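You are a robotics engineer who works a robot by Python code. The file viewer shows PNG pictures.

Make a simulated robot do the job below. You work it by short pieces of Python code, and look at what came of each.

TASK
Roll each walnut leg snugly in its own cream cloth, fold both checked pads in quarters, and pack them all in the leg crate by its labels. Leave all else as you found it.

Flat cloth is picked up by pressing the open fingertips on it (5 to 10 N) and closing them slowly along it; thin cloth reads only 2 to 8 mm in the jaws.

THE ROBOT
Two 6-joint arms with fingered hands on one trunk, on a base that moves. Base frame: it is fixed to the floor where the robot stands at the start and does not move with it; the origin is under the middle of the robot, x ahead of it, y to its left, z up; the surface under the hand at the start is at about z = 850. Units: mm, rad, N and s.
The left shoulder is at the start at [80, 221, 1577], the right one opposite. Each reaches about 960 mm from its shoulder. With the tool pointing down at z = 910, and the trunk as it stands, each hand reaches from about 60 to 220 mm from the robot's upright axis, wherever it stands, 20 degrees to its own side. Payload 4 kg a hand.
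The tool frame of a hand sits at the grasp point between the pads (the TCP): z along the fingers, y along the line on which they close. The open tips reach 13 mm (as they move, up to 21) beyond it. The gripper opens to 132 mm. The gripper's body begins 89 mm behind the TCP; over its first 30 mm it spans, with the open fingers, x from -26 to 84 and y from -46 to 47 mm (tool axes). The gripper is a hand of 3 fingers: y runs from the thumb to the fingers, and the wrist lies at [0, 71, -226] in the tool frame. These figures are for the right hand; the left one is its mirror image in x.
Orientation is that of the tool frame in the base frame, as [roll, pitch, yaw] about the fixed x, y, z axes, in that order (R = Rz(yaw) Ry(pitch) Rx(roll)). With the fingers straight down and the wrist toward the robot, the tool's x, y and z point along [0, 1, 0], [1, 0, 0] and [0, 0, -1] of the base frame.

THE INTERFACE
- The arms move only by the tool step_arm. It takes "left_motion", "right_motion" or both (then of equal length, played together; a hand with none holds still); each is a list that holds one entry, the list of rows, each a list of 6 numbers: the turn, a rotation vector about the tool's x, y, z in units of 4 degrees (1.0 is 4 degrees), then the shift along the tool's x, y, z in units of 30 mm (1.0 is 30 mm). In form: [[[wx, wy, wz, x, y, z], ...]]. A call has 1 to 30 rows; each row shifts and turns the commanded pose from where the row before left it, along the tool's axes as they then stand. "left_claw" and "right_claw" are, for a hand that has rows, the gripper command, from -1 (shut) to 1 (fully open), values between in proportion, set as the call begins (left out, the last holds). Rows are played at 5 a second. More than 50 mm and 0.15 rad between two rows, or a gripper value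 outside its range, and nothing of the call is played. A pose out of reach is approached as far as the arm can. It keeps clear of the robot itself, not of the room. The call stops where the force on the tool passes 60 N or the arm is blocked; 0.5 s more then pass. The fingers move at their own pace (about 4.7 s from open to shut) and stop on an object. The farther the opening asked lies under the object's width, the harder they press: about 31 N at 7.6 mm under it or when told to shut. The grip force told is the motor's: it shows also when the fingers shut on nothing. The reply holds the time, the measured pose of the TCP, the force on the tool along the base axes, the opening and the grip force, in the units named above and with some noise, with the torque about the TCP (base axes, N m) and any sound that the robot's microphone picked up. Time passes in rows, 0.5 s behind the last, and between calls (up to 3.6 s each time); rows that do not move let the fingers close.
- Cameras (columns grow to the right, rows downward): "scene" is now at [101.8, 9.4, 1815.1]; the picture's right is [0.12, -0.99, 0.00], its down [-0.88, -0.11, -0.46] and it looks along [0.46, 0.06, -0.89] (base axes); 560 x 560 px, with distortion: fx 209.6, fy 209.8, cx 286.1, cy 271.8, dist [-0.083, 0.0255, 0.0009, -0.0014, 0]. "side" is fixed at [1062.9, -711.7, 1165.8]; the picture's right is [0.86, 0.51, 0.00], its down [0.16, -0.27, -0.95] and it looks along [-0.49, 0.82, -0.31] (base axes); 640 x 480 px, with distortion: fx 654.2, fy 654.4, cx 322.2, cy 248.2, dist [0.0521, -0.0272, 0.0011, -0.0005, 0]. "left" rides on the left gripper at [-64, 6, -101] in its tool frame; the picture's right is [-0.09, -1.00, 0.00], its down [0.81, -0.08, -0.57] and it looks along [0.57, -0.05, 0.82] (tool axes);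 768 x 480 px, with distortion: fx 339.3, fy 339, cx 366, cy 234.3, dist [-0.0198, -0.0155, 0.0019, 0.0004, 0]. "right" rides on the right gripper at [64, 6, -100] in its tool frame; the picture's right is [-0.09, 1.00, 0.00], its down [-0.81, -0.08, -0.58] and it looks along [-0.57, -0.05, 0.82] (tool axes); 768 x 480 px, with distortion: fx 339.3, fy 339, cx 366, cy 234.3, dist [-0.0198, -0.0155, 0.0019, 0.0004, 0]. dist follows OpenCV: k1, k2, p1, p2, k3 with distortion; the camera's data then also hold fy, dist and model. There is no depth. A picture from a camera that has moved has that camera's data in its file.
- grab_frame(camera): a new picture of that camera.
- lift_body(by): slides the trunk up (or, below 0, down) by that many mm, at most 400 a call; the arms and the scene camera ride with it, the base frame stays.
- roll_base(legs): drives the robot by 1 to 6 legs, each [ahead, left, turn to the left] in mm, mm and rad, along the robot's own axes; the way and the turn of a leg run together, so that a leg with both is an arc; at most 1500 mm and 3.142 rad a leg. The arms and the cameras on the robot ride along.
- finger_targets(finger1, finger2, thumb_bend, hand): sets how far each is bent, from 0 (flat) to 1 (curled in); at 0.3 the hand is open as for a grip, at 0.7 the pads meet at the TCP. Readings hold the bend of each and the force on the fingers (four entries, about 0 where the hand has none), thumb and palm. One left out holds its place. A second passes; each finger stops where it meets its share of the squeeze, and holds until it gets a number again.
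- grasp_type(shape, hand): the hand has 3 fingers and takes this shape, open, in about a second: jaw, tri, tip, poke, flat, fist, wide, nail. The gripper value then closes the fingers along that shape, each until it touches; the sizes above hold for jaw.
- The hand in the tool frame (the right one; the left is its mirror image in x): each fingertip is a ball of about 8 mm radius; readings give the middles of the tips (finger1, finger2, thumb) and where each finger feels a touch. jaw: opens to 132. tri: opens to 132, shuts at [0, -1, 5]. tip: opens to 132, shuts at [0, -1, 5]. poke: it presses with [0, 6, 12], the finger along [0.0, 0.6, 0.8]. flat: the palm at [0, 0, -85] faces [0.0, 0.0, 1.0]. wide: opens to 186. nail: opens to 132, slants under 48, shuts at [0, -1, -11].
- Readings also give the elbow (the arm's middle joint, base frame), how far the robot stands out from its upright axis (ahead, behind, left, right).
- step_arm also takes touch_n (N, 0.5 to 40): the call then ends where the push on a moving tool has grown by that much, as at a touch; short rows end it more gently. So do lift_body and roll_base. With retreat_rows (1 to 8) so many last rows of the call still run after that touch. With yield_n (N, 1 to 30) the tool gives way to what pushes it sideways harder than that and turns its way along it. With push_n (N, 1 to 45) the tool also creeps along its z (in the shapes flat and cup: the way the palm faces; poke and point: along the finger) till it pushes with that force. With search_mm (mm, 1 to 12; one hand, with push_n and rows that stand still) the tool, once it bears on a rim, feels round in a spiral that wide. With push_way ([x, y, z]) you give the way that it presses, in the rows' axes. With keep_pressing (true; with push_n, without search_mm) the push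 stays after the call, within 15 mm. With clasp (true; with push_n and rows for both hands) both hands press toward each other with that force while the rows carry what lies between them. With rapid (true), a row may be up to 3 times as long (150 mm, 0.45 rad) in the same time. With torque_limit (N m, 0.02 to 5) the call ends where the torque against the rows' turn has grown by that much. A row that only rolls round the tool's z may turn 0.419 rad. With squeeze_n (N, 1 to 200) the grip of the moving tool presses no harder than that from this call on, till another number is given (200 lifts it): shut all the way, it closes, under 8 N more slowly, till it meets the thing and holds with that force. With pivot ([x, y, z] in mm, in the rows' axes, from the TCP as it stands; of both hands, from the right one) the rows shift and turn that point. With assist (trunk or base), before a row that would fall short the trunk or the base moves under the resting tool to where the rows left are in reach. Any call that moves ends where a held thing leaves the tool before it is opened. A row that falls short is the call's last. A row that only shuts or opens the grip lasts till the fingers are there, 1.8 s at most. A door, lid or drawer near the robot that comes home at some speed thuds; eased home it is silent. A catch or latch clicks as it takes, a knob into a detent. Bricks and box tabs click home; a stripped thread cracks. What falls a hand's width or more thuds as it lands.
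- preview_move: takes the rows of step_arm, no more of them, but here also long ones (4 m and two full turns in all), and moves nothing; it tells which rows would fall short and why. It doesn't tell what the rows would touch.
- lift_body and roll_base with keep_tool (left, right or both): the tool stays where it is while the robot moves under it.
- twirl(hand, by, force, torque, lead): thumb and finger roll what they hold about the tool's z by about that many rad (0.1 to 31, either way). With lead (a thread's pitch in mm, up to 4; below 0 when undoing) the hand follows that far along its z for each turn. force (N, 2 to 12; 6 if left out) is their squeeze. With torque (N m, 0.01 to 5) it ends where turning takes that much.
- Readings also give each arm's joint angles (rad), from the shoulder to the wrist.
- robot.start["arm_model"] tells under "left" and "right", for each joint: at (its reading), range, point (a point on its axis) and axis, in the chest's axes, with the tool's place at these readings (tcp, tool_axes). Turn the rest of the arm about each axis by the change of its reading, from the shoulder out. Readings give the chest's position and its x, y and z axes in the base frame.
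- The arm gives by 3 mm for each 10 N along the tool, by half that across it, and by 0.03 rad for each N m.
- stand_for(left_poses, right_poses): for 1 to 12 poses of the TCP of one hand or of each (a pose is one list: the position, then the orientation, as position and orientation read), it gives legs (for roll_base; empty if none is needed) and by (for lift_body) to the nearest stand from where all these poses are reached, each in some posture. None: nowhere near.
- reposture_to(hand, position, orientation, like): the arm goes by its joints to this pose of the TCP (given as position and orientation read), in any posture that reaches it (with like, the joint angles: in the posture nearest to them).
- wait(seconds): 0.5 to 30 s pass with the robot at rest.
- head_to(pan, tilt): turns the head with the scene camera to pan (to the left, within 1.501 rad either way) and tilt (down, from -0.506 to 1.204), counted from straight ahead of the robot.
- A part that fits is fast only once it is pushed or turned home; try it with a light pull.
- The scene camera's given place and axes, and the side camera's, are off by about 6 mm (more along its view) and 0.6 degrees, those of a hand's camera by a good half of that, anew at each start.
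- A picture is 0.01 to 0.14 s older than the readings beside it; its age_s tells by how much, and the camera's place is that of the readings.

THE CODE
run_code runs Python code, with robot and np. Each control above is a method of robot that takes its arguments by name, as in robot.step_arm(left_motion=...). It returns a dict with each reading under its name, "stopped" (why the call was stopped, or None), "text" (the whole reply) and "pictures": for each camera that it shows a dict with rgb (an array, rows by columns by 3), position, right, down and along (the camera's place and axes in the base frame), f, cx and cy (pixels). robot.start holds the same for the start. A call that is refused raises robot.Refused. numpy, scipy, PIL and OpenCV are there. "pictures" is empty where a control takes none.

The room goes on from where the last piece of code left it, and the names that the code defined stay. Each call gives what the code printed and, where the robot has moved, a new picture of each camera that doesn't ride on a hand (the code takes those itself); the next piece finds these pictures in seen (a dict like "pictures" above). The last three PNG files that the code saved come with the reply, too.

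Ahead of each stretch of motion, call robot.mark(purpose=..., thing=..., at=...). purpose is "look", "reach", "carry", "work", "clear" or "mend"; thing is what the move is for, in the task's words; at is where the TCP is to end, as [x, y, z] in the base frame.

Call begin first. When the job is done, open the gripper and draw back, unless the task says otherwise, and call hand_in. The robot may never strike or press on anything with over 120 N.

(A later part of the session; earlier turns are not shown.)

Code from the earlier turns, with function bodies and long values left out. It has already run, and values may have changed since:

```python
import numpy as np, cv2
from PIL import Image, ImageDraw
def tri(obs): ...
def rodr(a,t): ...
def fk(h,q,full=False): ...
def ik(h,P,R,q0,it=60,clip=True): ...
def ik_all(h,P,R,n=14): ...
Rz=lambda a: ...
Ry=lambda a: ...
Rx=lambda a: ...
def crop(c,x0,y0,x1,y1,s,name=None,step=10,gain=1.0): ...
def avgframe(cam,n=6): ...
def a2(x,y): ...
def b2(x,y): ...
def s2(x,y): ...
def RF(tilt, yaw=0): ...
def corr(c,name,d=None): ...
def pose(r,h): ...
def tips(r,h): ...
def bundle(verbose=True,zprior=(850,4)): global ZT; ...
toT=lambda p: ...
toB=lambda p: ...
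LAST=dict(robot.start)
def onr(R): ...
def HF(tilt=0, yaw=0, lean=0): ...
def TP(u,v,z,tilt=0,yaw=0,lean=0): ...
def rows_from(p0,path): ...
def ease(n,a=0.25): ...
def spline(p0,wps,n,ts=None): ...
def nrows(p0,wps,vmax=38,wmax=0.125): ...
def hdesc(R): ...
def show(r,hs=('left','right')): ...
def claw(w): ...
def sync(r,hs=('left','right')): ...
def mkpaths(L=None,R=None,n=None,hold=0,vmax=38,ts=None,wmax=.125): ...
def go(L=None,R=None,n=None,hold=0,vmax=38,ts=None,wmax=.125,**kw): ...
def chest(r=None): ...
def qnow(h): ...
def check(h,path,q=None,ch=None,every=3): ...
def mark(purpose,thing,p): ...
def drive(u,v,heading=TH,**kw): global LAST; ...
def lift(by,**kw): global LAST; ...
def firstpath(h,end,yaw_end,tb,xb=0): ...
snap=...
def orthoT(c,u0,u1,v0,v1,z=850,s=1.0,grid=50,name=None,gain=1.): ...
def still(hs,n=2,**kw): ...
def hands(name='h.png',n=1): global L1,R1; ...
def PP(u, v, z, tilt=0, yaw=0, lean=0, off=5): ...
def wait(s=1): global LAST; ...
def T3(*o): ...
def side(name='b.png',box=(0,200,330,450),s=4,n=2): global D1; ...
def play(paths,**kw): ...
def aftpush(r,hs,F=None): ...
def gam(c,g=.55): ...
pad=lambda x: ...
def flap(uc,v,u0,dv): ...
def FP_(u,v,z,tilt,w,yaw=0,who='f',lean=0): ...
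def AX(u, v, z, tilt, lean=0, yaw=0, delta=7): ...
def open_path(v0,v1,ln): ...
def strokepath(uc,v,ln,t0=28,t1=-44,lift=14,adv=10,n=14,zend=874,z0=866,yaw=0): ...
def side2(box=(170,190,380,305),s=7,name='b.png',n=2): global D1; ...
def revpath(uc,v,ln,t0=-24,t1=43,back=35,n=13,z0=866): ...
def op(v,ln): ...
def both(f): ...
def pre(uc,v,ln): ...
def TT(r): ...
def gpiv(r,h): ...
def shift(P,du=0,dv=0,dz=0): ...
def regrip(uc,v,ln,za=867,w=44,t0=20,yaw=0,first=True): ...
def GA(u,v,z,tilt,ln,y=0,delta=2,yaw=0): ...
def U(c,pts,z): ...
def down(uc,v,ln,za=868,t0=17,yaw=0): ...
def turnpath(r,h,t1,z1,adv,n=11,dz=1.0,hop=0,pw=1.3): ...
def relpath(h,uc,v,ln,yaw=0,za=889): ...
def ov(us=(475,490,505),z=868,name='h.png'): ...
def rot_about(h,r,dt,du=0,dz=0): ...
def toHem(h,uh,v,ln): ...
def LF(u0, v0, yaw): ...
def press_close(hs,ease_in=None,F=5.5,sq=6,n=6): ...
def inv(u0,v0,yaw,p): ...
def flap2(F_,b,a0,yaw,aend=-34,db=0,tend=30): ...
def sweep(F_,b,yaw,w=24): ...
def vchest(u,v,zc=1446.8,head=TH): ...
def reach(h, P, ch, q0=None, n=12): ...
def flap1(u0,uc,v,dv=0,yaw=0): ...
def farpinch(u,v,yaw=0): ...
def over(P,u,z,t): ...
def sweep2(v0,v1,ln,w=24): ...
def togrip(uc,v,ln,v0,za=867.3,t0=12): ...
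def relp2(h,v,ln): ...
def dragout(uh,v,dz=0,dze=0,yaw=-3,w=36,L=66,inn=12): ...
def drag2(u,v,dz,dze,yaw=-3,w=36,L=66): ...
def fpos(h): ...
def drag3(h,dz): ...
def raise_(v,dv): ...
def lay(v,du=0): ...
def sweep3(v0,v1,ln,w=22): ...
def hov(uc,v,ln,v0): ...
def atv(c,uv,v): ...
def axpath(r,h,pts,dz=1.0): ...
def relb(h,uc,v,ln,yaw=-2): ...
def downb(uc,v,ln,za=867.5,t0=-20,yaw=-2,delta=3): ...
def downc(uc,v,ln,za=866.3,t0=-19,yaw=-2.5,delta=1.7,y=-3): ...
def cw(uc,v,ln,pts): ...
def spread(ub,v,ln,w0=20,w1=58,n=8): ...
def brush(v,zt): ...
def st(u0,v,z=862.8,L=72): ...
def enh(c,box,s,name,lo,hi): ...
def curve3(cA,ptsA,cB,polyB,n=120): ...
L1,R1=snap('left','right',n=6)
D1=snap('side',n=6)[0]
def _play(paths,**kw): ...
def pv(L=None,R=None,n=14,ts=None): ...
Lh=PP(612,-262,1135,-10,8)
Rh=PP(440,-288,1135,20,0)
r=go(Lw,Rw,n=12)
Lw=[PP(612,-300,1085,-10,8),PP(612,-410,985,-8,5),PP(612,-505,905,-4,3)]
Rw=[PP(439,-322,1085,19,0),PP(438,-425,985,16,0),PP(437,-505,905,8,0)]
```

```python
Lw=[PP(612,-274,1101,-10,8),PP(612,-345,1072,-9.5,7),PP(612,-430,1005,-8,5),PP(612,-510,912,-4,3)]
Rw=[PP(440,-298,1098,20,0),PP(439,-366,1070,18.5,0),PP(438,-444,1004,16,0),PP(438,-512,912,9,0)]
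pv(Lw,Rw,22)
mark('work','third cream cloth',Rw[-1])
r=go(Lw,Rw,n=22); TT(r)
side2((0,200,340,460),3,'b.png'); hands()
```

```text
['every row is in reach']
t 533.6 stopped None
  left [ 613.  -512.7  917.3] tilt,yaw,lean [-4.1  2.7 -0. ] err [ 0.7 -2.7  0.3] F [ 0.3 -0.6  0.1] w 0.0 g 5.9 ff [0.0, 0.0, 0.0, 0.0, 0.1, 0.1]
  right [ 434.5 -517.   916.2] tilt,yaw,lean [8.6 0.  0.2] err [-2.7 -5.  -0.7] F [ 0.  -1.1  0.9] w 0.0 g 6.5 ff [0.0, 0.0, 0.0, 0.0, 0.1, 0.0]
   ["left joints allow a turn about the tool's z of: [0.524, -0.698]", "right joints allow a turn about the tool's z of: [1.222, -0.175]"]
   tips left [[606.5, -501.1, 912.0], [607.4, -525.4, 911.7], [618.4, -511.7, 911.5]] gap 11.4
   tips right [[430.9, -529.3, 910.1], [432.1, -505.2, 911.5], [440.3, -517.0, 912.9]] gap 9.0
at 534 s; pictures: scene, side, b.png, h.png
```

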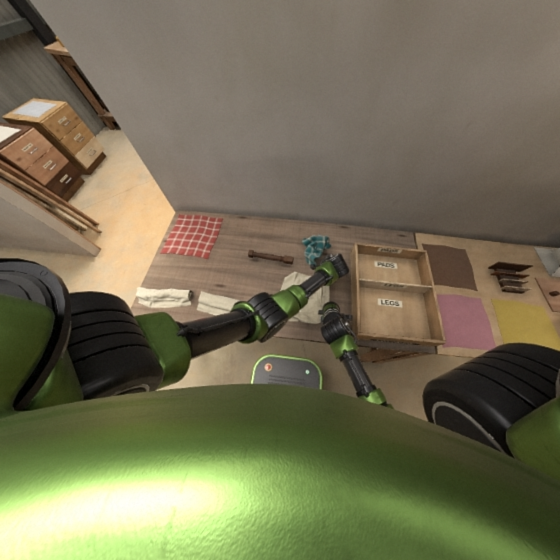

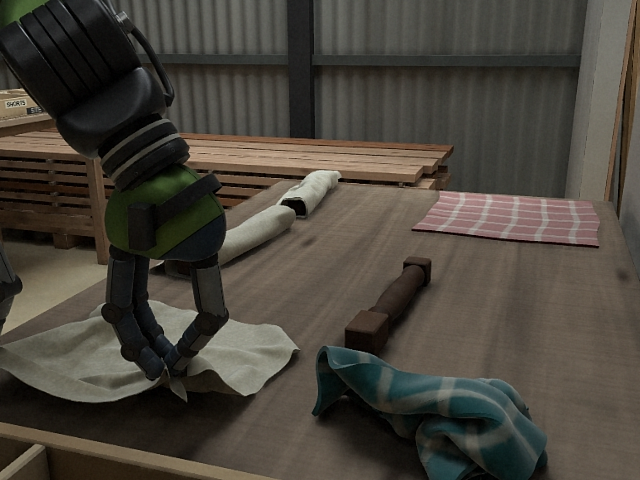

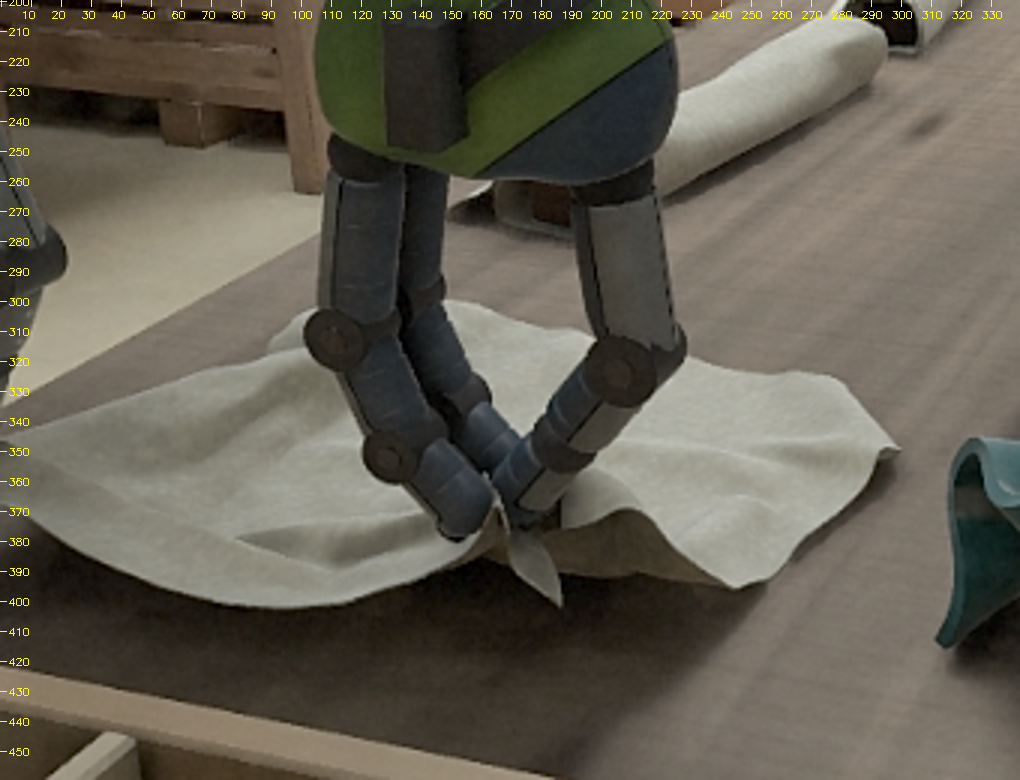

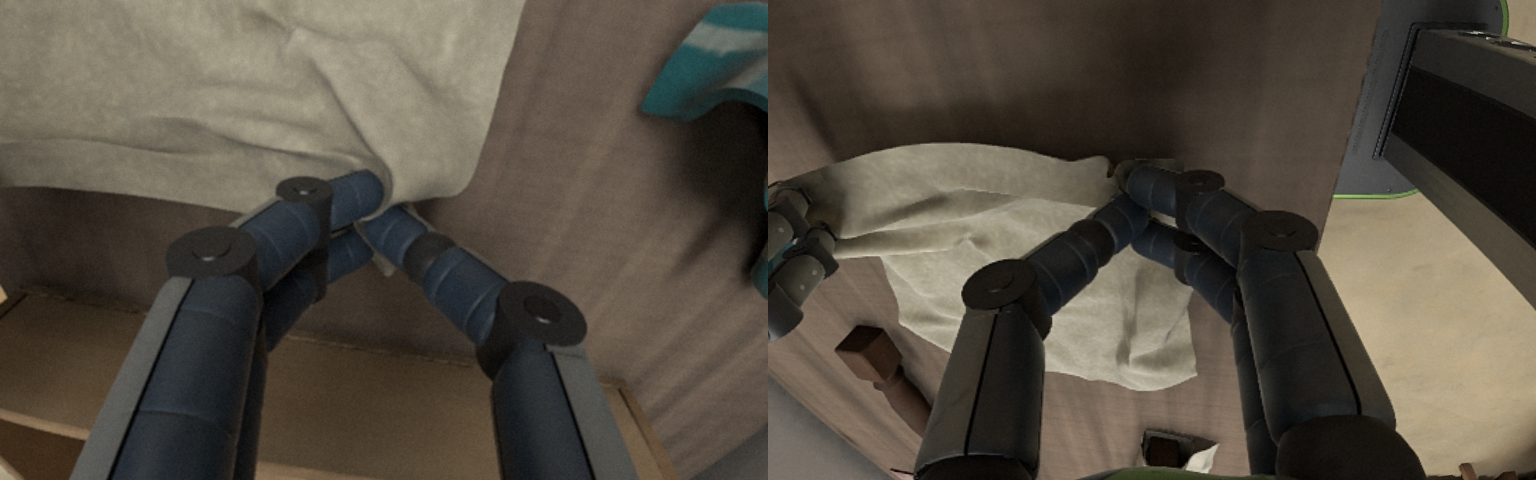

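```python
S=snap('scene',n=4)[0]
a=orthoT(S,340,780,-620,-180,853,2,50,gain=1.1)
b=orthoT(gam(D1,.7),340,780,-620,-180,853,2,50)
c=orthoT(gam(R1,.8),340,780,-620,-180,853,2,50)
Image.fromarray(np.hstack([a,b])).save('a.png'); Image.fromarray(c).save('b.png')
side2((200,300,320,410),8,'c.png',n=4)
```

```text
at 534 s; pictures: a.png, b.png, c.png
```

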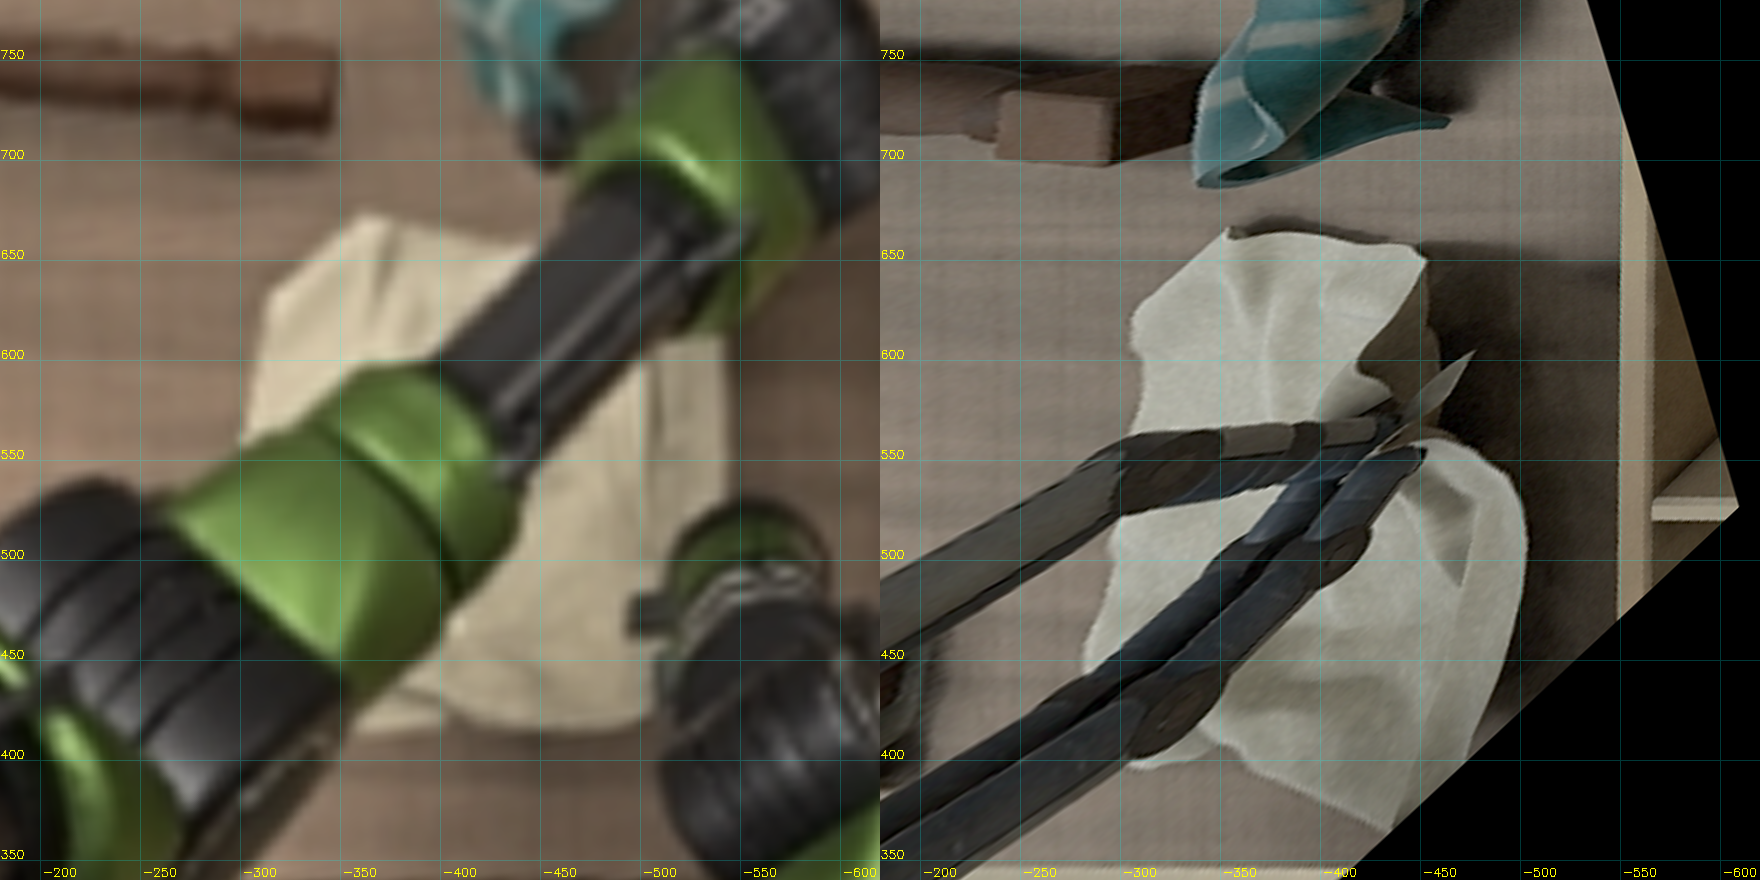

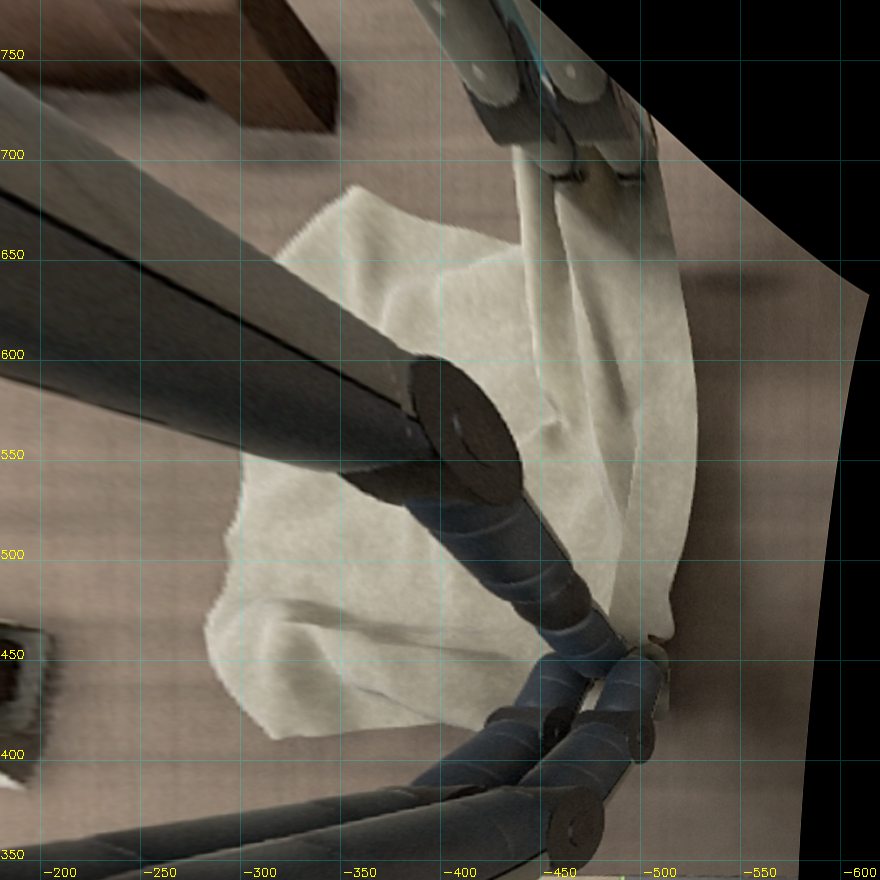

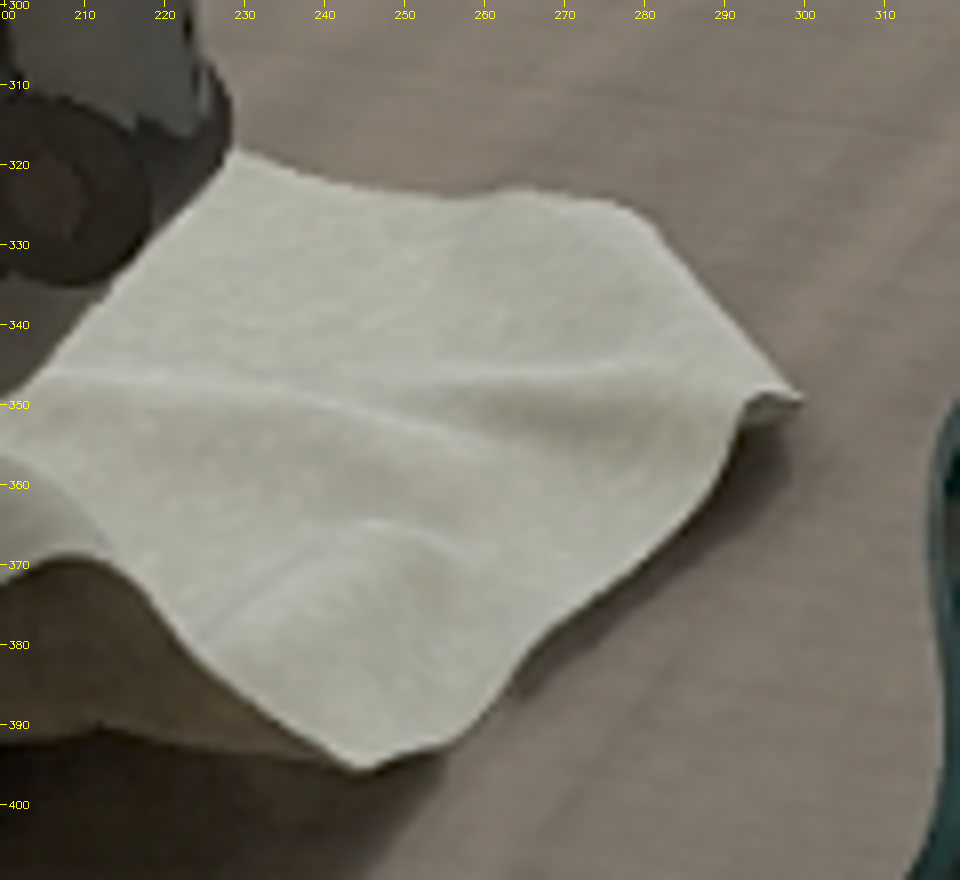

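```python
a=orthoT(S,330,900,-1080,-560,935,1.6,50,gain=1.1)
b=orthoT(S,330,900,-1080,-560,853,1.6,50,gain=1.1)
Image.fromarray(np.hstack([a,b])).save('a.png')
print(U(D1,[(0,423),(100,443),(270,478)],935))
print(U(L1,[(20,290),(300,328),(610,385)],850))
```

```text
[[580.0, -649.3, 935.0], [651.6, -649.8, 935.0], [758.5, -650.5, 935.0]]
[[357.9, -663.2, 850.0], [578.0, -653.2, 850.0], [826.7, -666.8, 850.0]]
at 534 s; pictures: a.png
```

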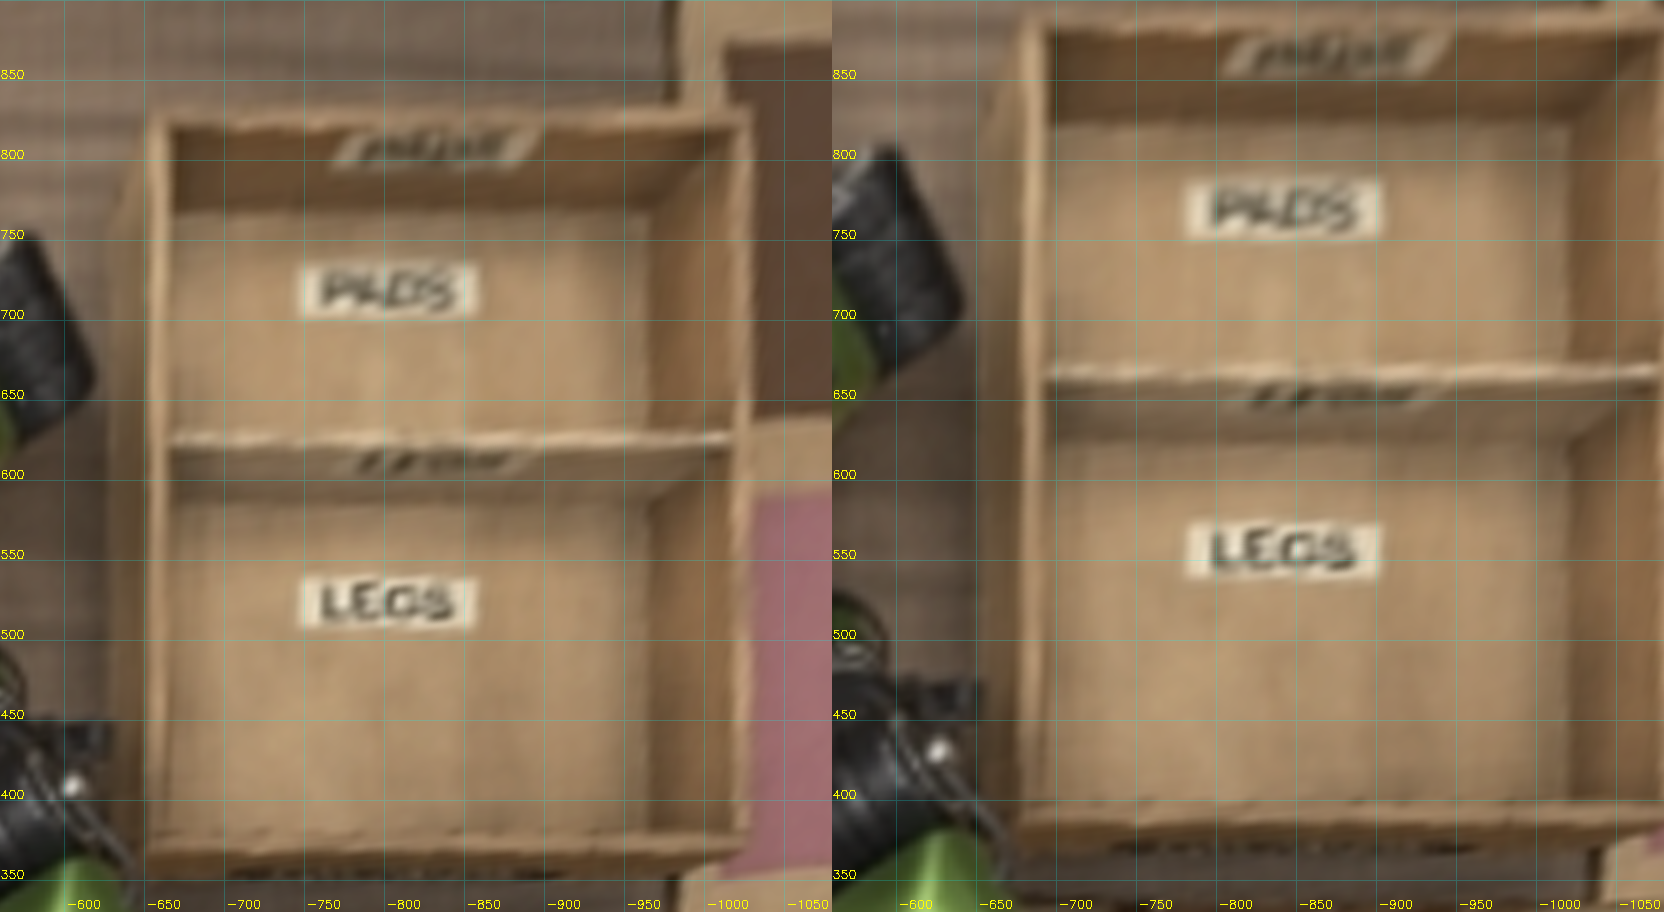

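```python
print(toT(LAST['chest position']))
for ub in(81,110,130):
  ch=vchest(ub,-445)
  for yaw in(-4,0,6):
    print(ub,yaw,reach('left',TP(737,-235,871,5,yaw),ch,n=30))
print(robot.start['arm_model']['left'])
```

```text
[  80.38 -382.14 1577.2 ]
81 -4 (array([-0.01,  0.3 ,  1.35,  0.06, -0.87, -3.  ]), 0.2311)
81 0 (array([-0.02,  0.3 ,  1.35, -0.02, -0.87, -3.  ]), 0.118)
81 6 (array([-0.04,  0.3 ,  1.35, -0.13, -0.87, -2.95]), 0.0)
110 -4 (array([-0.01,  0.22,  1.46,  0.06, -0.9 , -3.  ]), 0.2279)
110 0 (array([-0.02,  0.21,  1.46, -0.02, -0.9 , -3.  ]), 0.1171)
110 6 (array([-0.04,  0.22,  1.46, -0.13, -0.91, -2.96]), 0.0)
130 -4 (array([-0.01,  0.16,  1.54,  0.06, -0.92, -3.  ]), 0.2262)
130 0 (array([-0.02,  0.16,  1.54, -0.02, -0.91, -3.  ]), 0.1163)
130 6 (array([-0.04,  0.16,  1.53, -0.13, -0.92, -2.96]), 0.0)
{'at': [0.71419, 0.56758, 0.0, 0.8793, -0.47246, -1.96716, -0.78121], 'range': [[-1.8675, 1.8675], [-1.15192, 2.16421], [0.0, 0.0], [0.03491, 2.56563], [-2.86234, 2.86234], [-2.00713, 2.00713], [-3.00197, 3.00197]], 'point': [[74.7, 219.6, 104.1], [75.1, 219.7, 0.5], [121.1, 259.4, -94.1], [252.5, 372.9, -294.6], [331.2, 441.0, -345.5], [505.7, 592.2, -373.5], [461.0, 592.2, -427.4]], 'axis': [[-0.0031, -0.0007, 1.0], [0.655, -0.7556, 0.0015], [0.0, 0.0, 0.0], [0.655, -0.7556, 0.0015], [-0.7502, -0.65, 0.1208], [0.5422, -0.7094, -0.4504], [0.6387, -0.0003, 0.7694]], 'slides': [False, False, False, False, False, False, False], 'tcp': [436.2, 592.3, -599.5], 'tool_axes': [[-0.0006, 1.0, 0.0009], [1.0, 0.0006, 0.0053], [0.0053, 0.0009, -1.0]]}
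at 534 s; pictures: none, as the robot has not moved
```

```python
mark('work','third cream cloth',TP(434,-565,916))
lift(-130,keep_tool='both')
drive(77,-432)
side2((0,200,340,460),3,'b.png'); hands()
S=snap('scene',n=4)[0]
a=orthoT(S,340,780,-660,-220,853,2,50,gain=1.1)
c=orthoT(gam(R1,.8),340,780,-660,-220,853,2,50)
Image.fromarray(np.hstack([a,c])).save('a.png')
```

```text
t 535.9 stopped None
  left [ 612.4 -512.4  917.7] tilt,yaw,lean [-4.1  2.8 -0. ] err [0. 0. 0.] F [ 0.9 -0.6 -0.1] w 0.0 g 5.9 ff [0.0, 0.0, 0.0, 0.0, 0.0, 0.0]
  right [ 435.2 -516.6  917.3] tilt,yaw,lean [8.6 0.  0.3] err [0. 0. 0.] F [ 0.7 -1.3  0.3] w 0.0 g 6.1 ff [0.1, 0.0, 0.0, 0.0, 0.0, 0.0]
chest [162.8, -354.9, 1449.6]
base [  77.17 -429.3 ] 0.223
t 537.8 stopped None
  left [ 614.  -558.5  917.2] tilt,yaw,lean [-4.1  3.   0. ] err [0. 0. 0.] F [ 0.7 -0.9 -0.2] w 0.0 g 6.2 ff [0.1, 0.0, 0.0, 0.0, 0.1, 0.0]
  right [ 436.8 -564.   917.1] tilt,yaw,lean [8.6 0.3 0.2] err [0. 0. 0.] F [-0.1 -1.2  0.9] w 0.0 g 5.8 ff [0.1, 0.0, 0.0, 0.0, 0.1, 0.0]
at 538 s; pictures: scene, side, b.png, h.png, a.png
```

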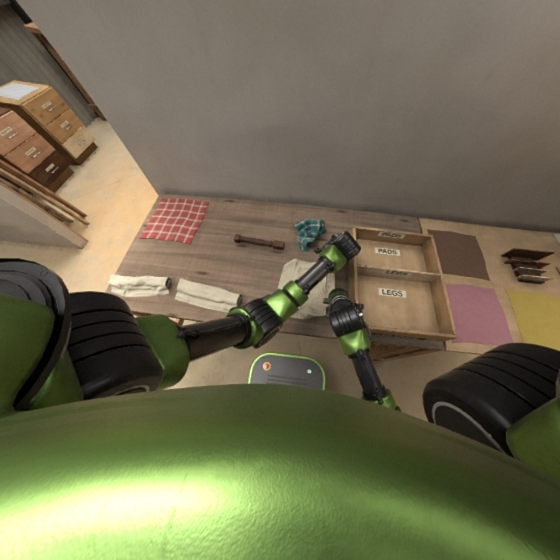

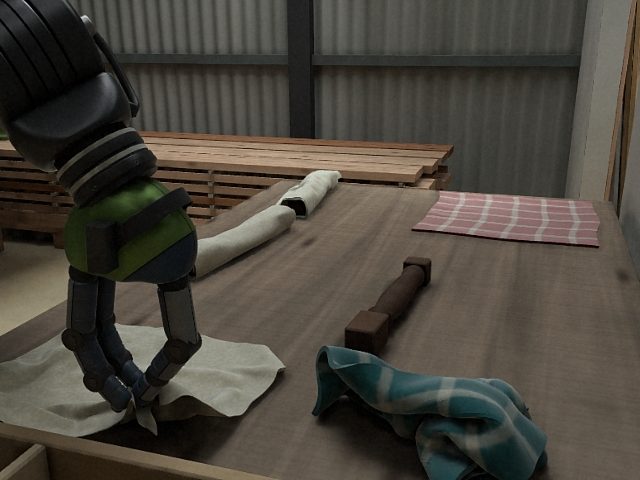

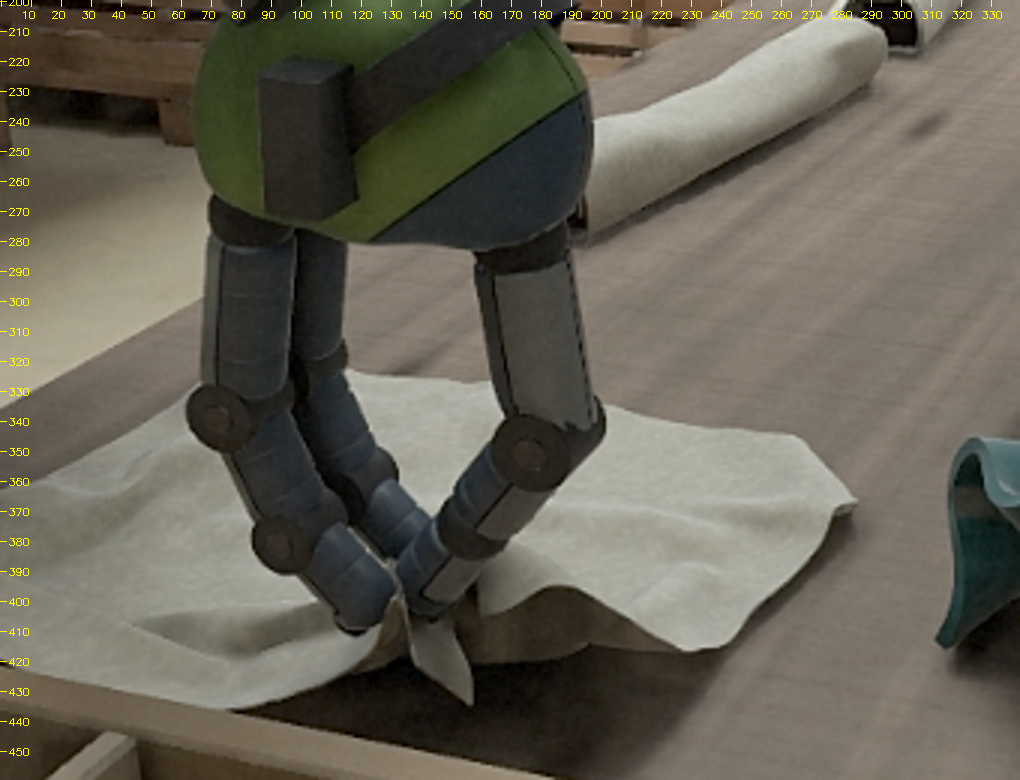

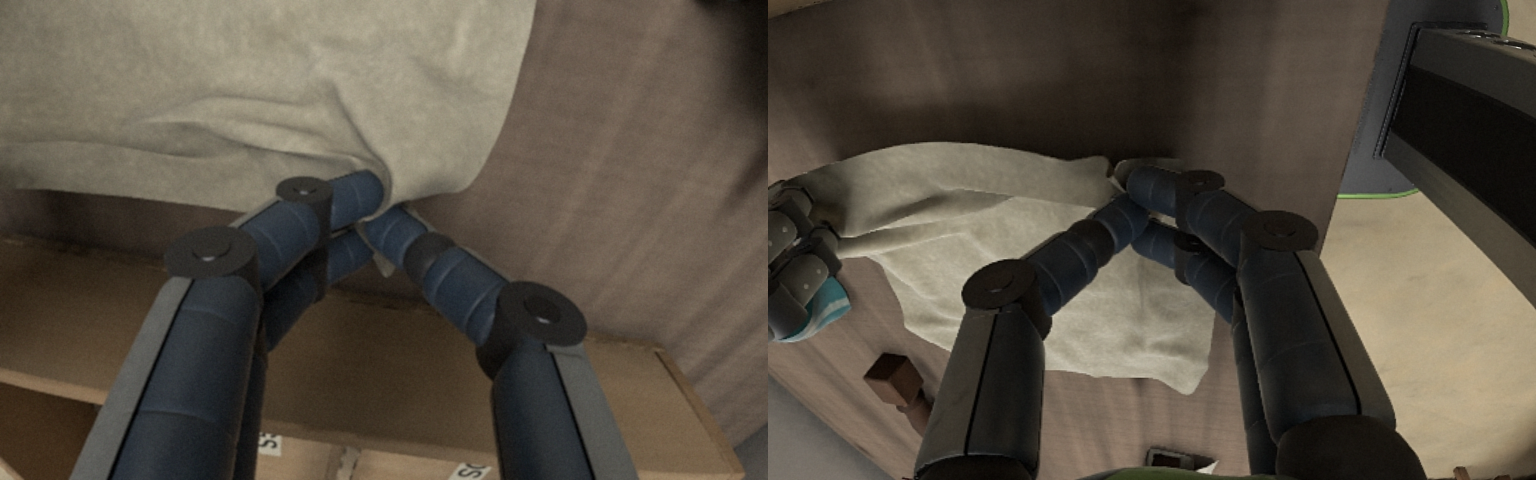

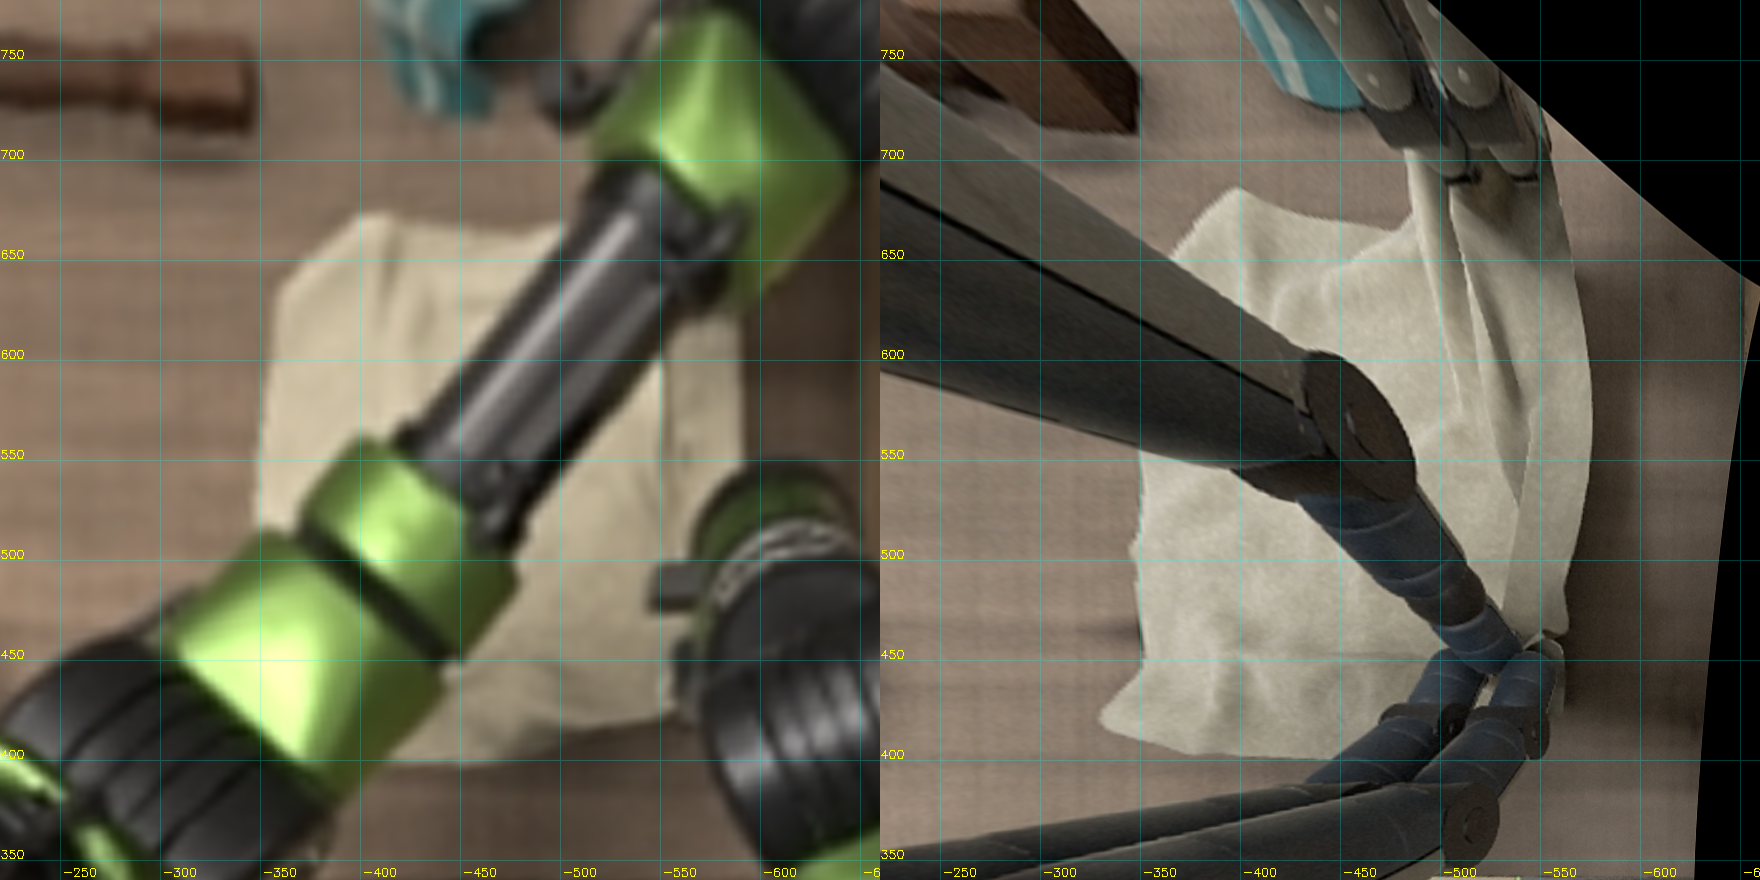

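```python
for uv in[(126,278),(160,272),(190,268),(230,263),(270,256),(314,249),(327,205),(215,93),(215,100),(120,68),(300,68),(280,58)]:
    print(uv,atv(D1,uv,-285),atv(D1,uv,-260))
D1=snap('side',n=6)[0]
crop(gam(D1,.7),100,310,300,440,6,'b.png')
crop(gam(R1,.8),100,250,480,420,4,'c.png')
Image.fromarray(orthoT(gam(D1,.7),340,780,-660,-220,853,2,50)).save('a.png')
```

```text
(126, 278) [ 417.5 -285.   879.4] [ 399.4 -260.   868.3]
(160, 272) [ 465.6 -285.   892.1] [ 449.4 -260.   881.6]
(190, 268) [ 506.3 -285.   901.4] [ 491.7 -260.   891.2]
(230, 263) [ 558.3 -285.   912.7] [ 545.8 -260.   903. ]
(270, 256) [ 608. -285.  926.] [ 597.4 -260.   916.7]
(314, 249) [ 660. -285.  939.] [ 651.5 -260.   930.3]
(327, 205) [ 675.2 -285.   989.3] [ 667.2 -260.   982.6]
(215, 93) [ 552.3 -285.  1102.1] [ 539.6 -260.  1099.7]
(215, 100) [ 551.8 -285.  1094.9] [ 539.  -260.  1092.2]
(120, 68) [ 440.  -285.  1126.1] [ 422.8 -260.  1124.7]
(300, 68) [ 648.  -285.  1128.2] [ 638.9 -260.  1126.9]
(280, 58) [ 626.9 -285.  1137.6] [ 617.  -260.  1136.7]
at 538 s; pictures: b.png, c.png, a.png
```

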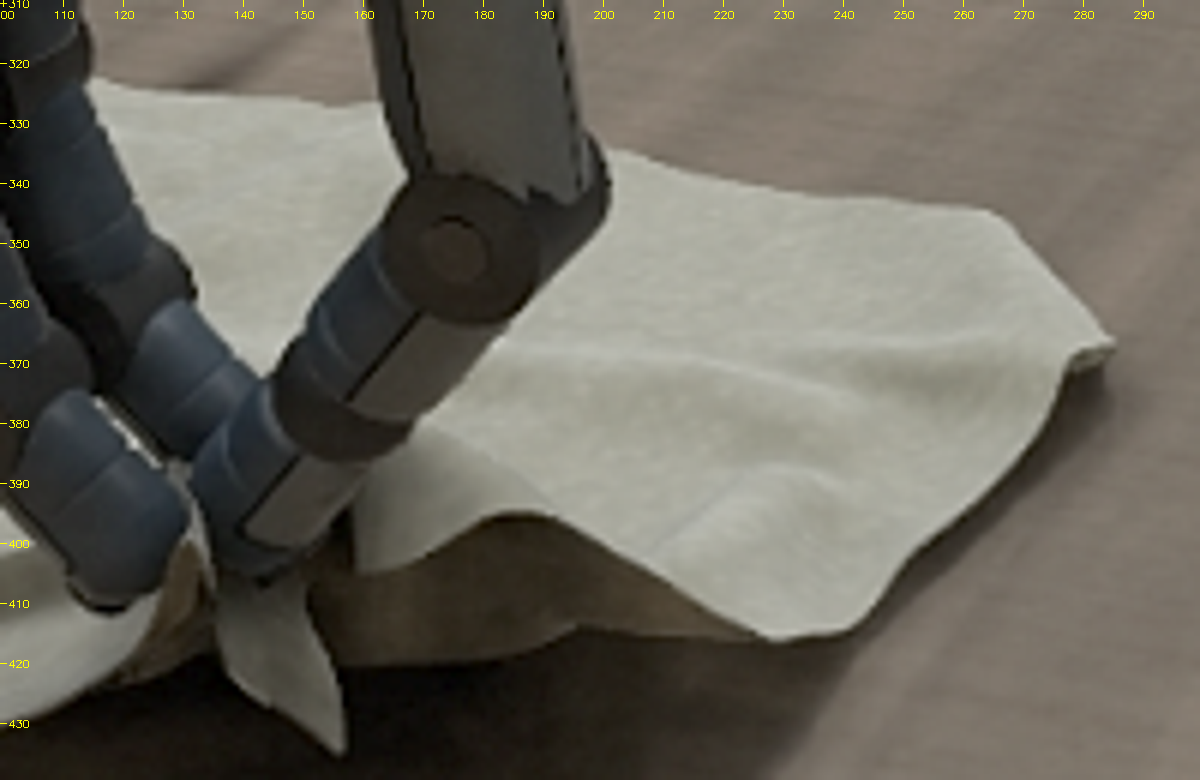

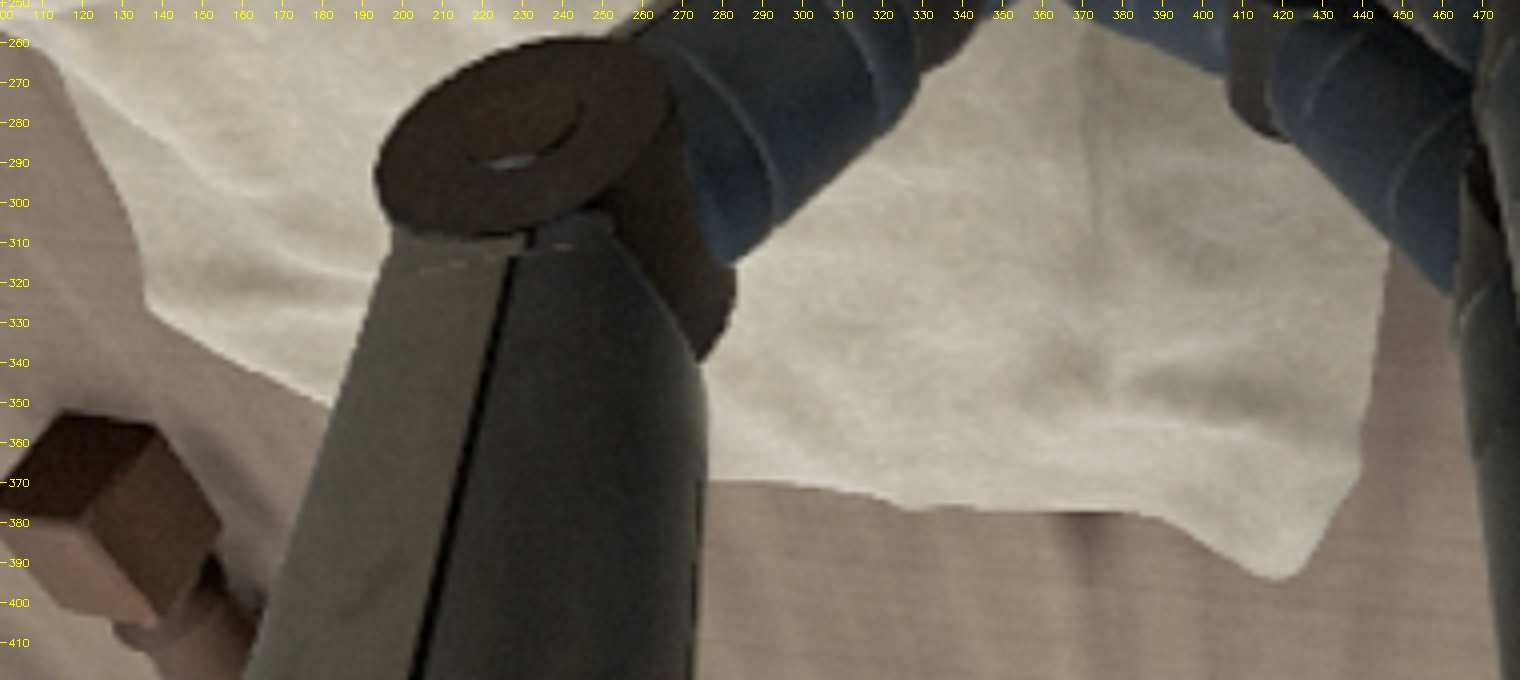

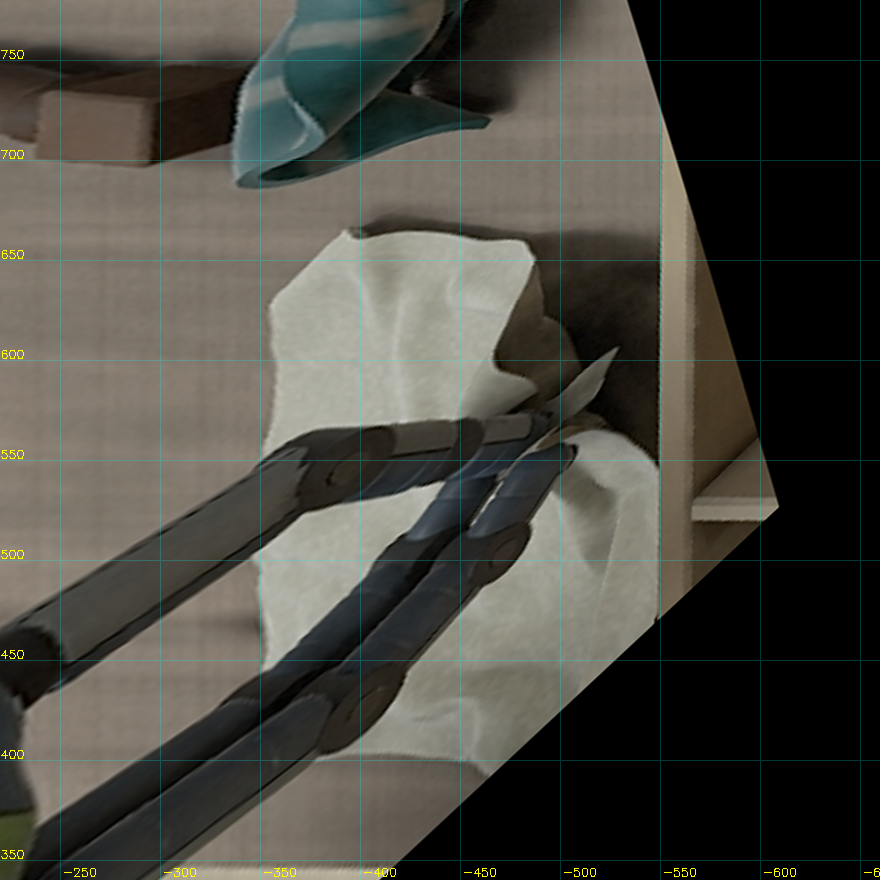

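```python
Lw=[PP(613,-578,885,-3,2),PP(613,-586,864,-2,1)]; Rw=[PP(438,-582,885,6,0),PP(438,-589,864,3,0)]
pv(Lw,Rw,7)
mark('work','third cream cloth',Rw[-1])
r=go(Lw,Rw,n=7); TT(r)
side2((0,280,320,480),3.5,'b.png'); hands()
```

```text
['every row is in reach']
t 539.7 stopped None
  left [ 613.2 -586.9  869.3] tilt,yaw,lean [-2.1  1.2 -0. ] err [ 0.  -0.9  0.3] F [ 0.5 -0.6  0.3] w 0.0 g 5.6 ff [0.1, 0.0, 0.1, 0.1, 0.0, 0.0]
  right [ 437.3 -589.6  868.6] tilt,yaw,lean [ 2.9 -0.1 -0. ] err [-0.4 -0.6 -0.4] F [-0.2 -0.3  0.7] w 0.0 g 6.0 ff [0.0, 0.0, 0.0, 0.1, 0.1, 0.0]
   ["left joints allow a turn about the tool's z of: [0.524, -1.222]", "right joints allow a turn about the tool's z of: [0.698, 0.0]"]
   tips left [[607.2, -575.2, 863.8], [607.4, -599.6, 863.5], [618.8, -586.1, 863.7]] gap 11.4
   tips right [[433.1, -601.9, 862.9], [434.5, -577.8, 864.1], [442.7, -589.6, 864.8]] gap 9.0
at 540 s; pictures: scene, side, b.png, h.png
```

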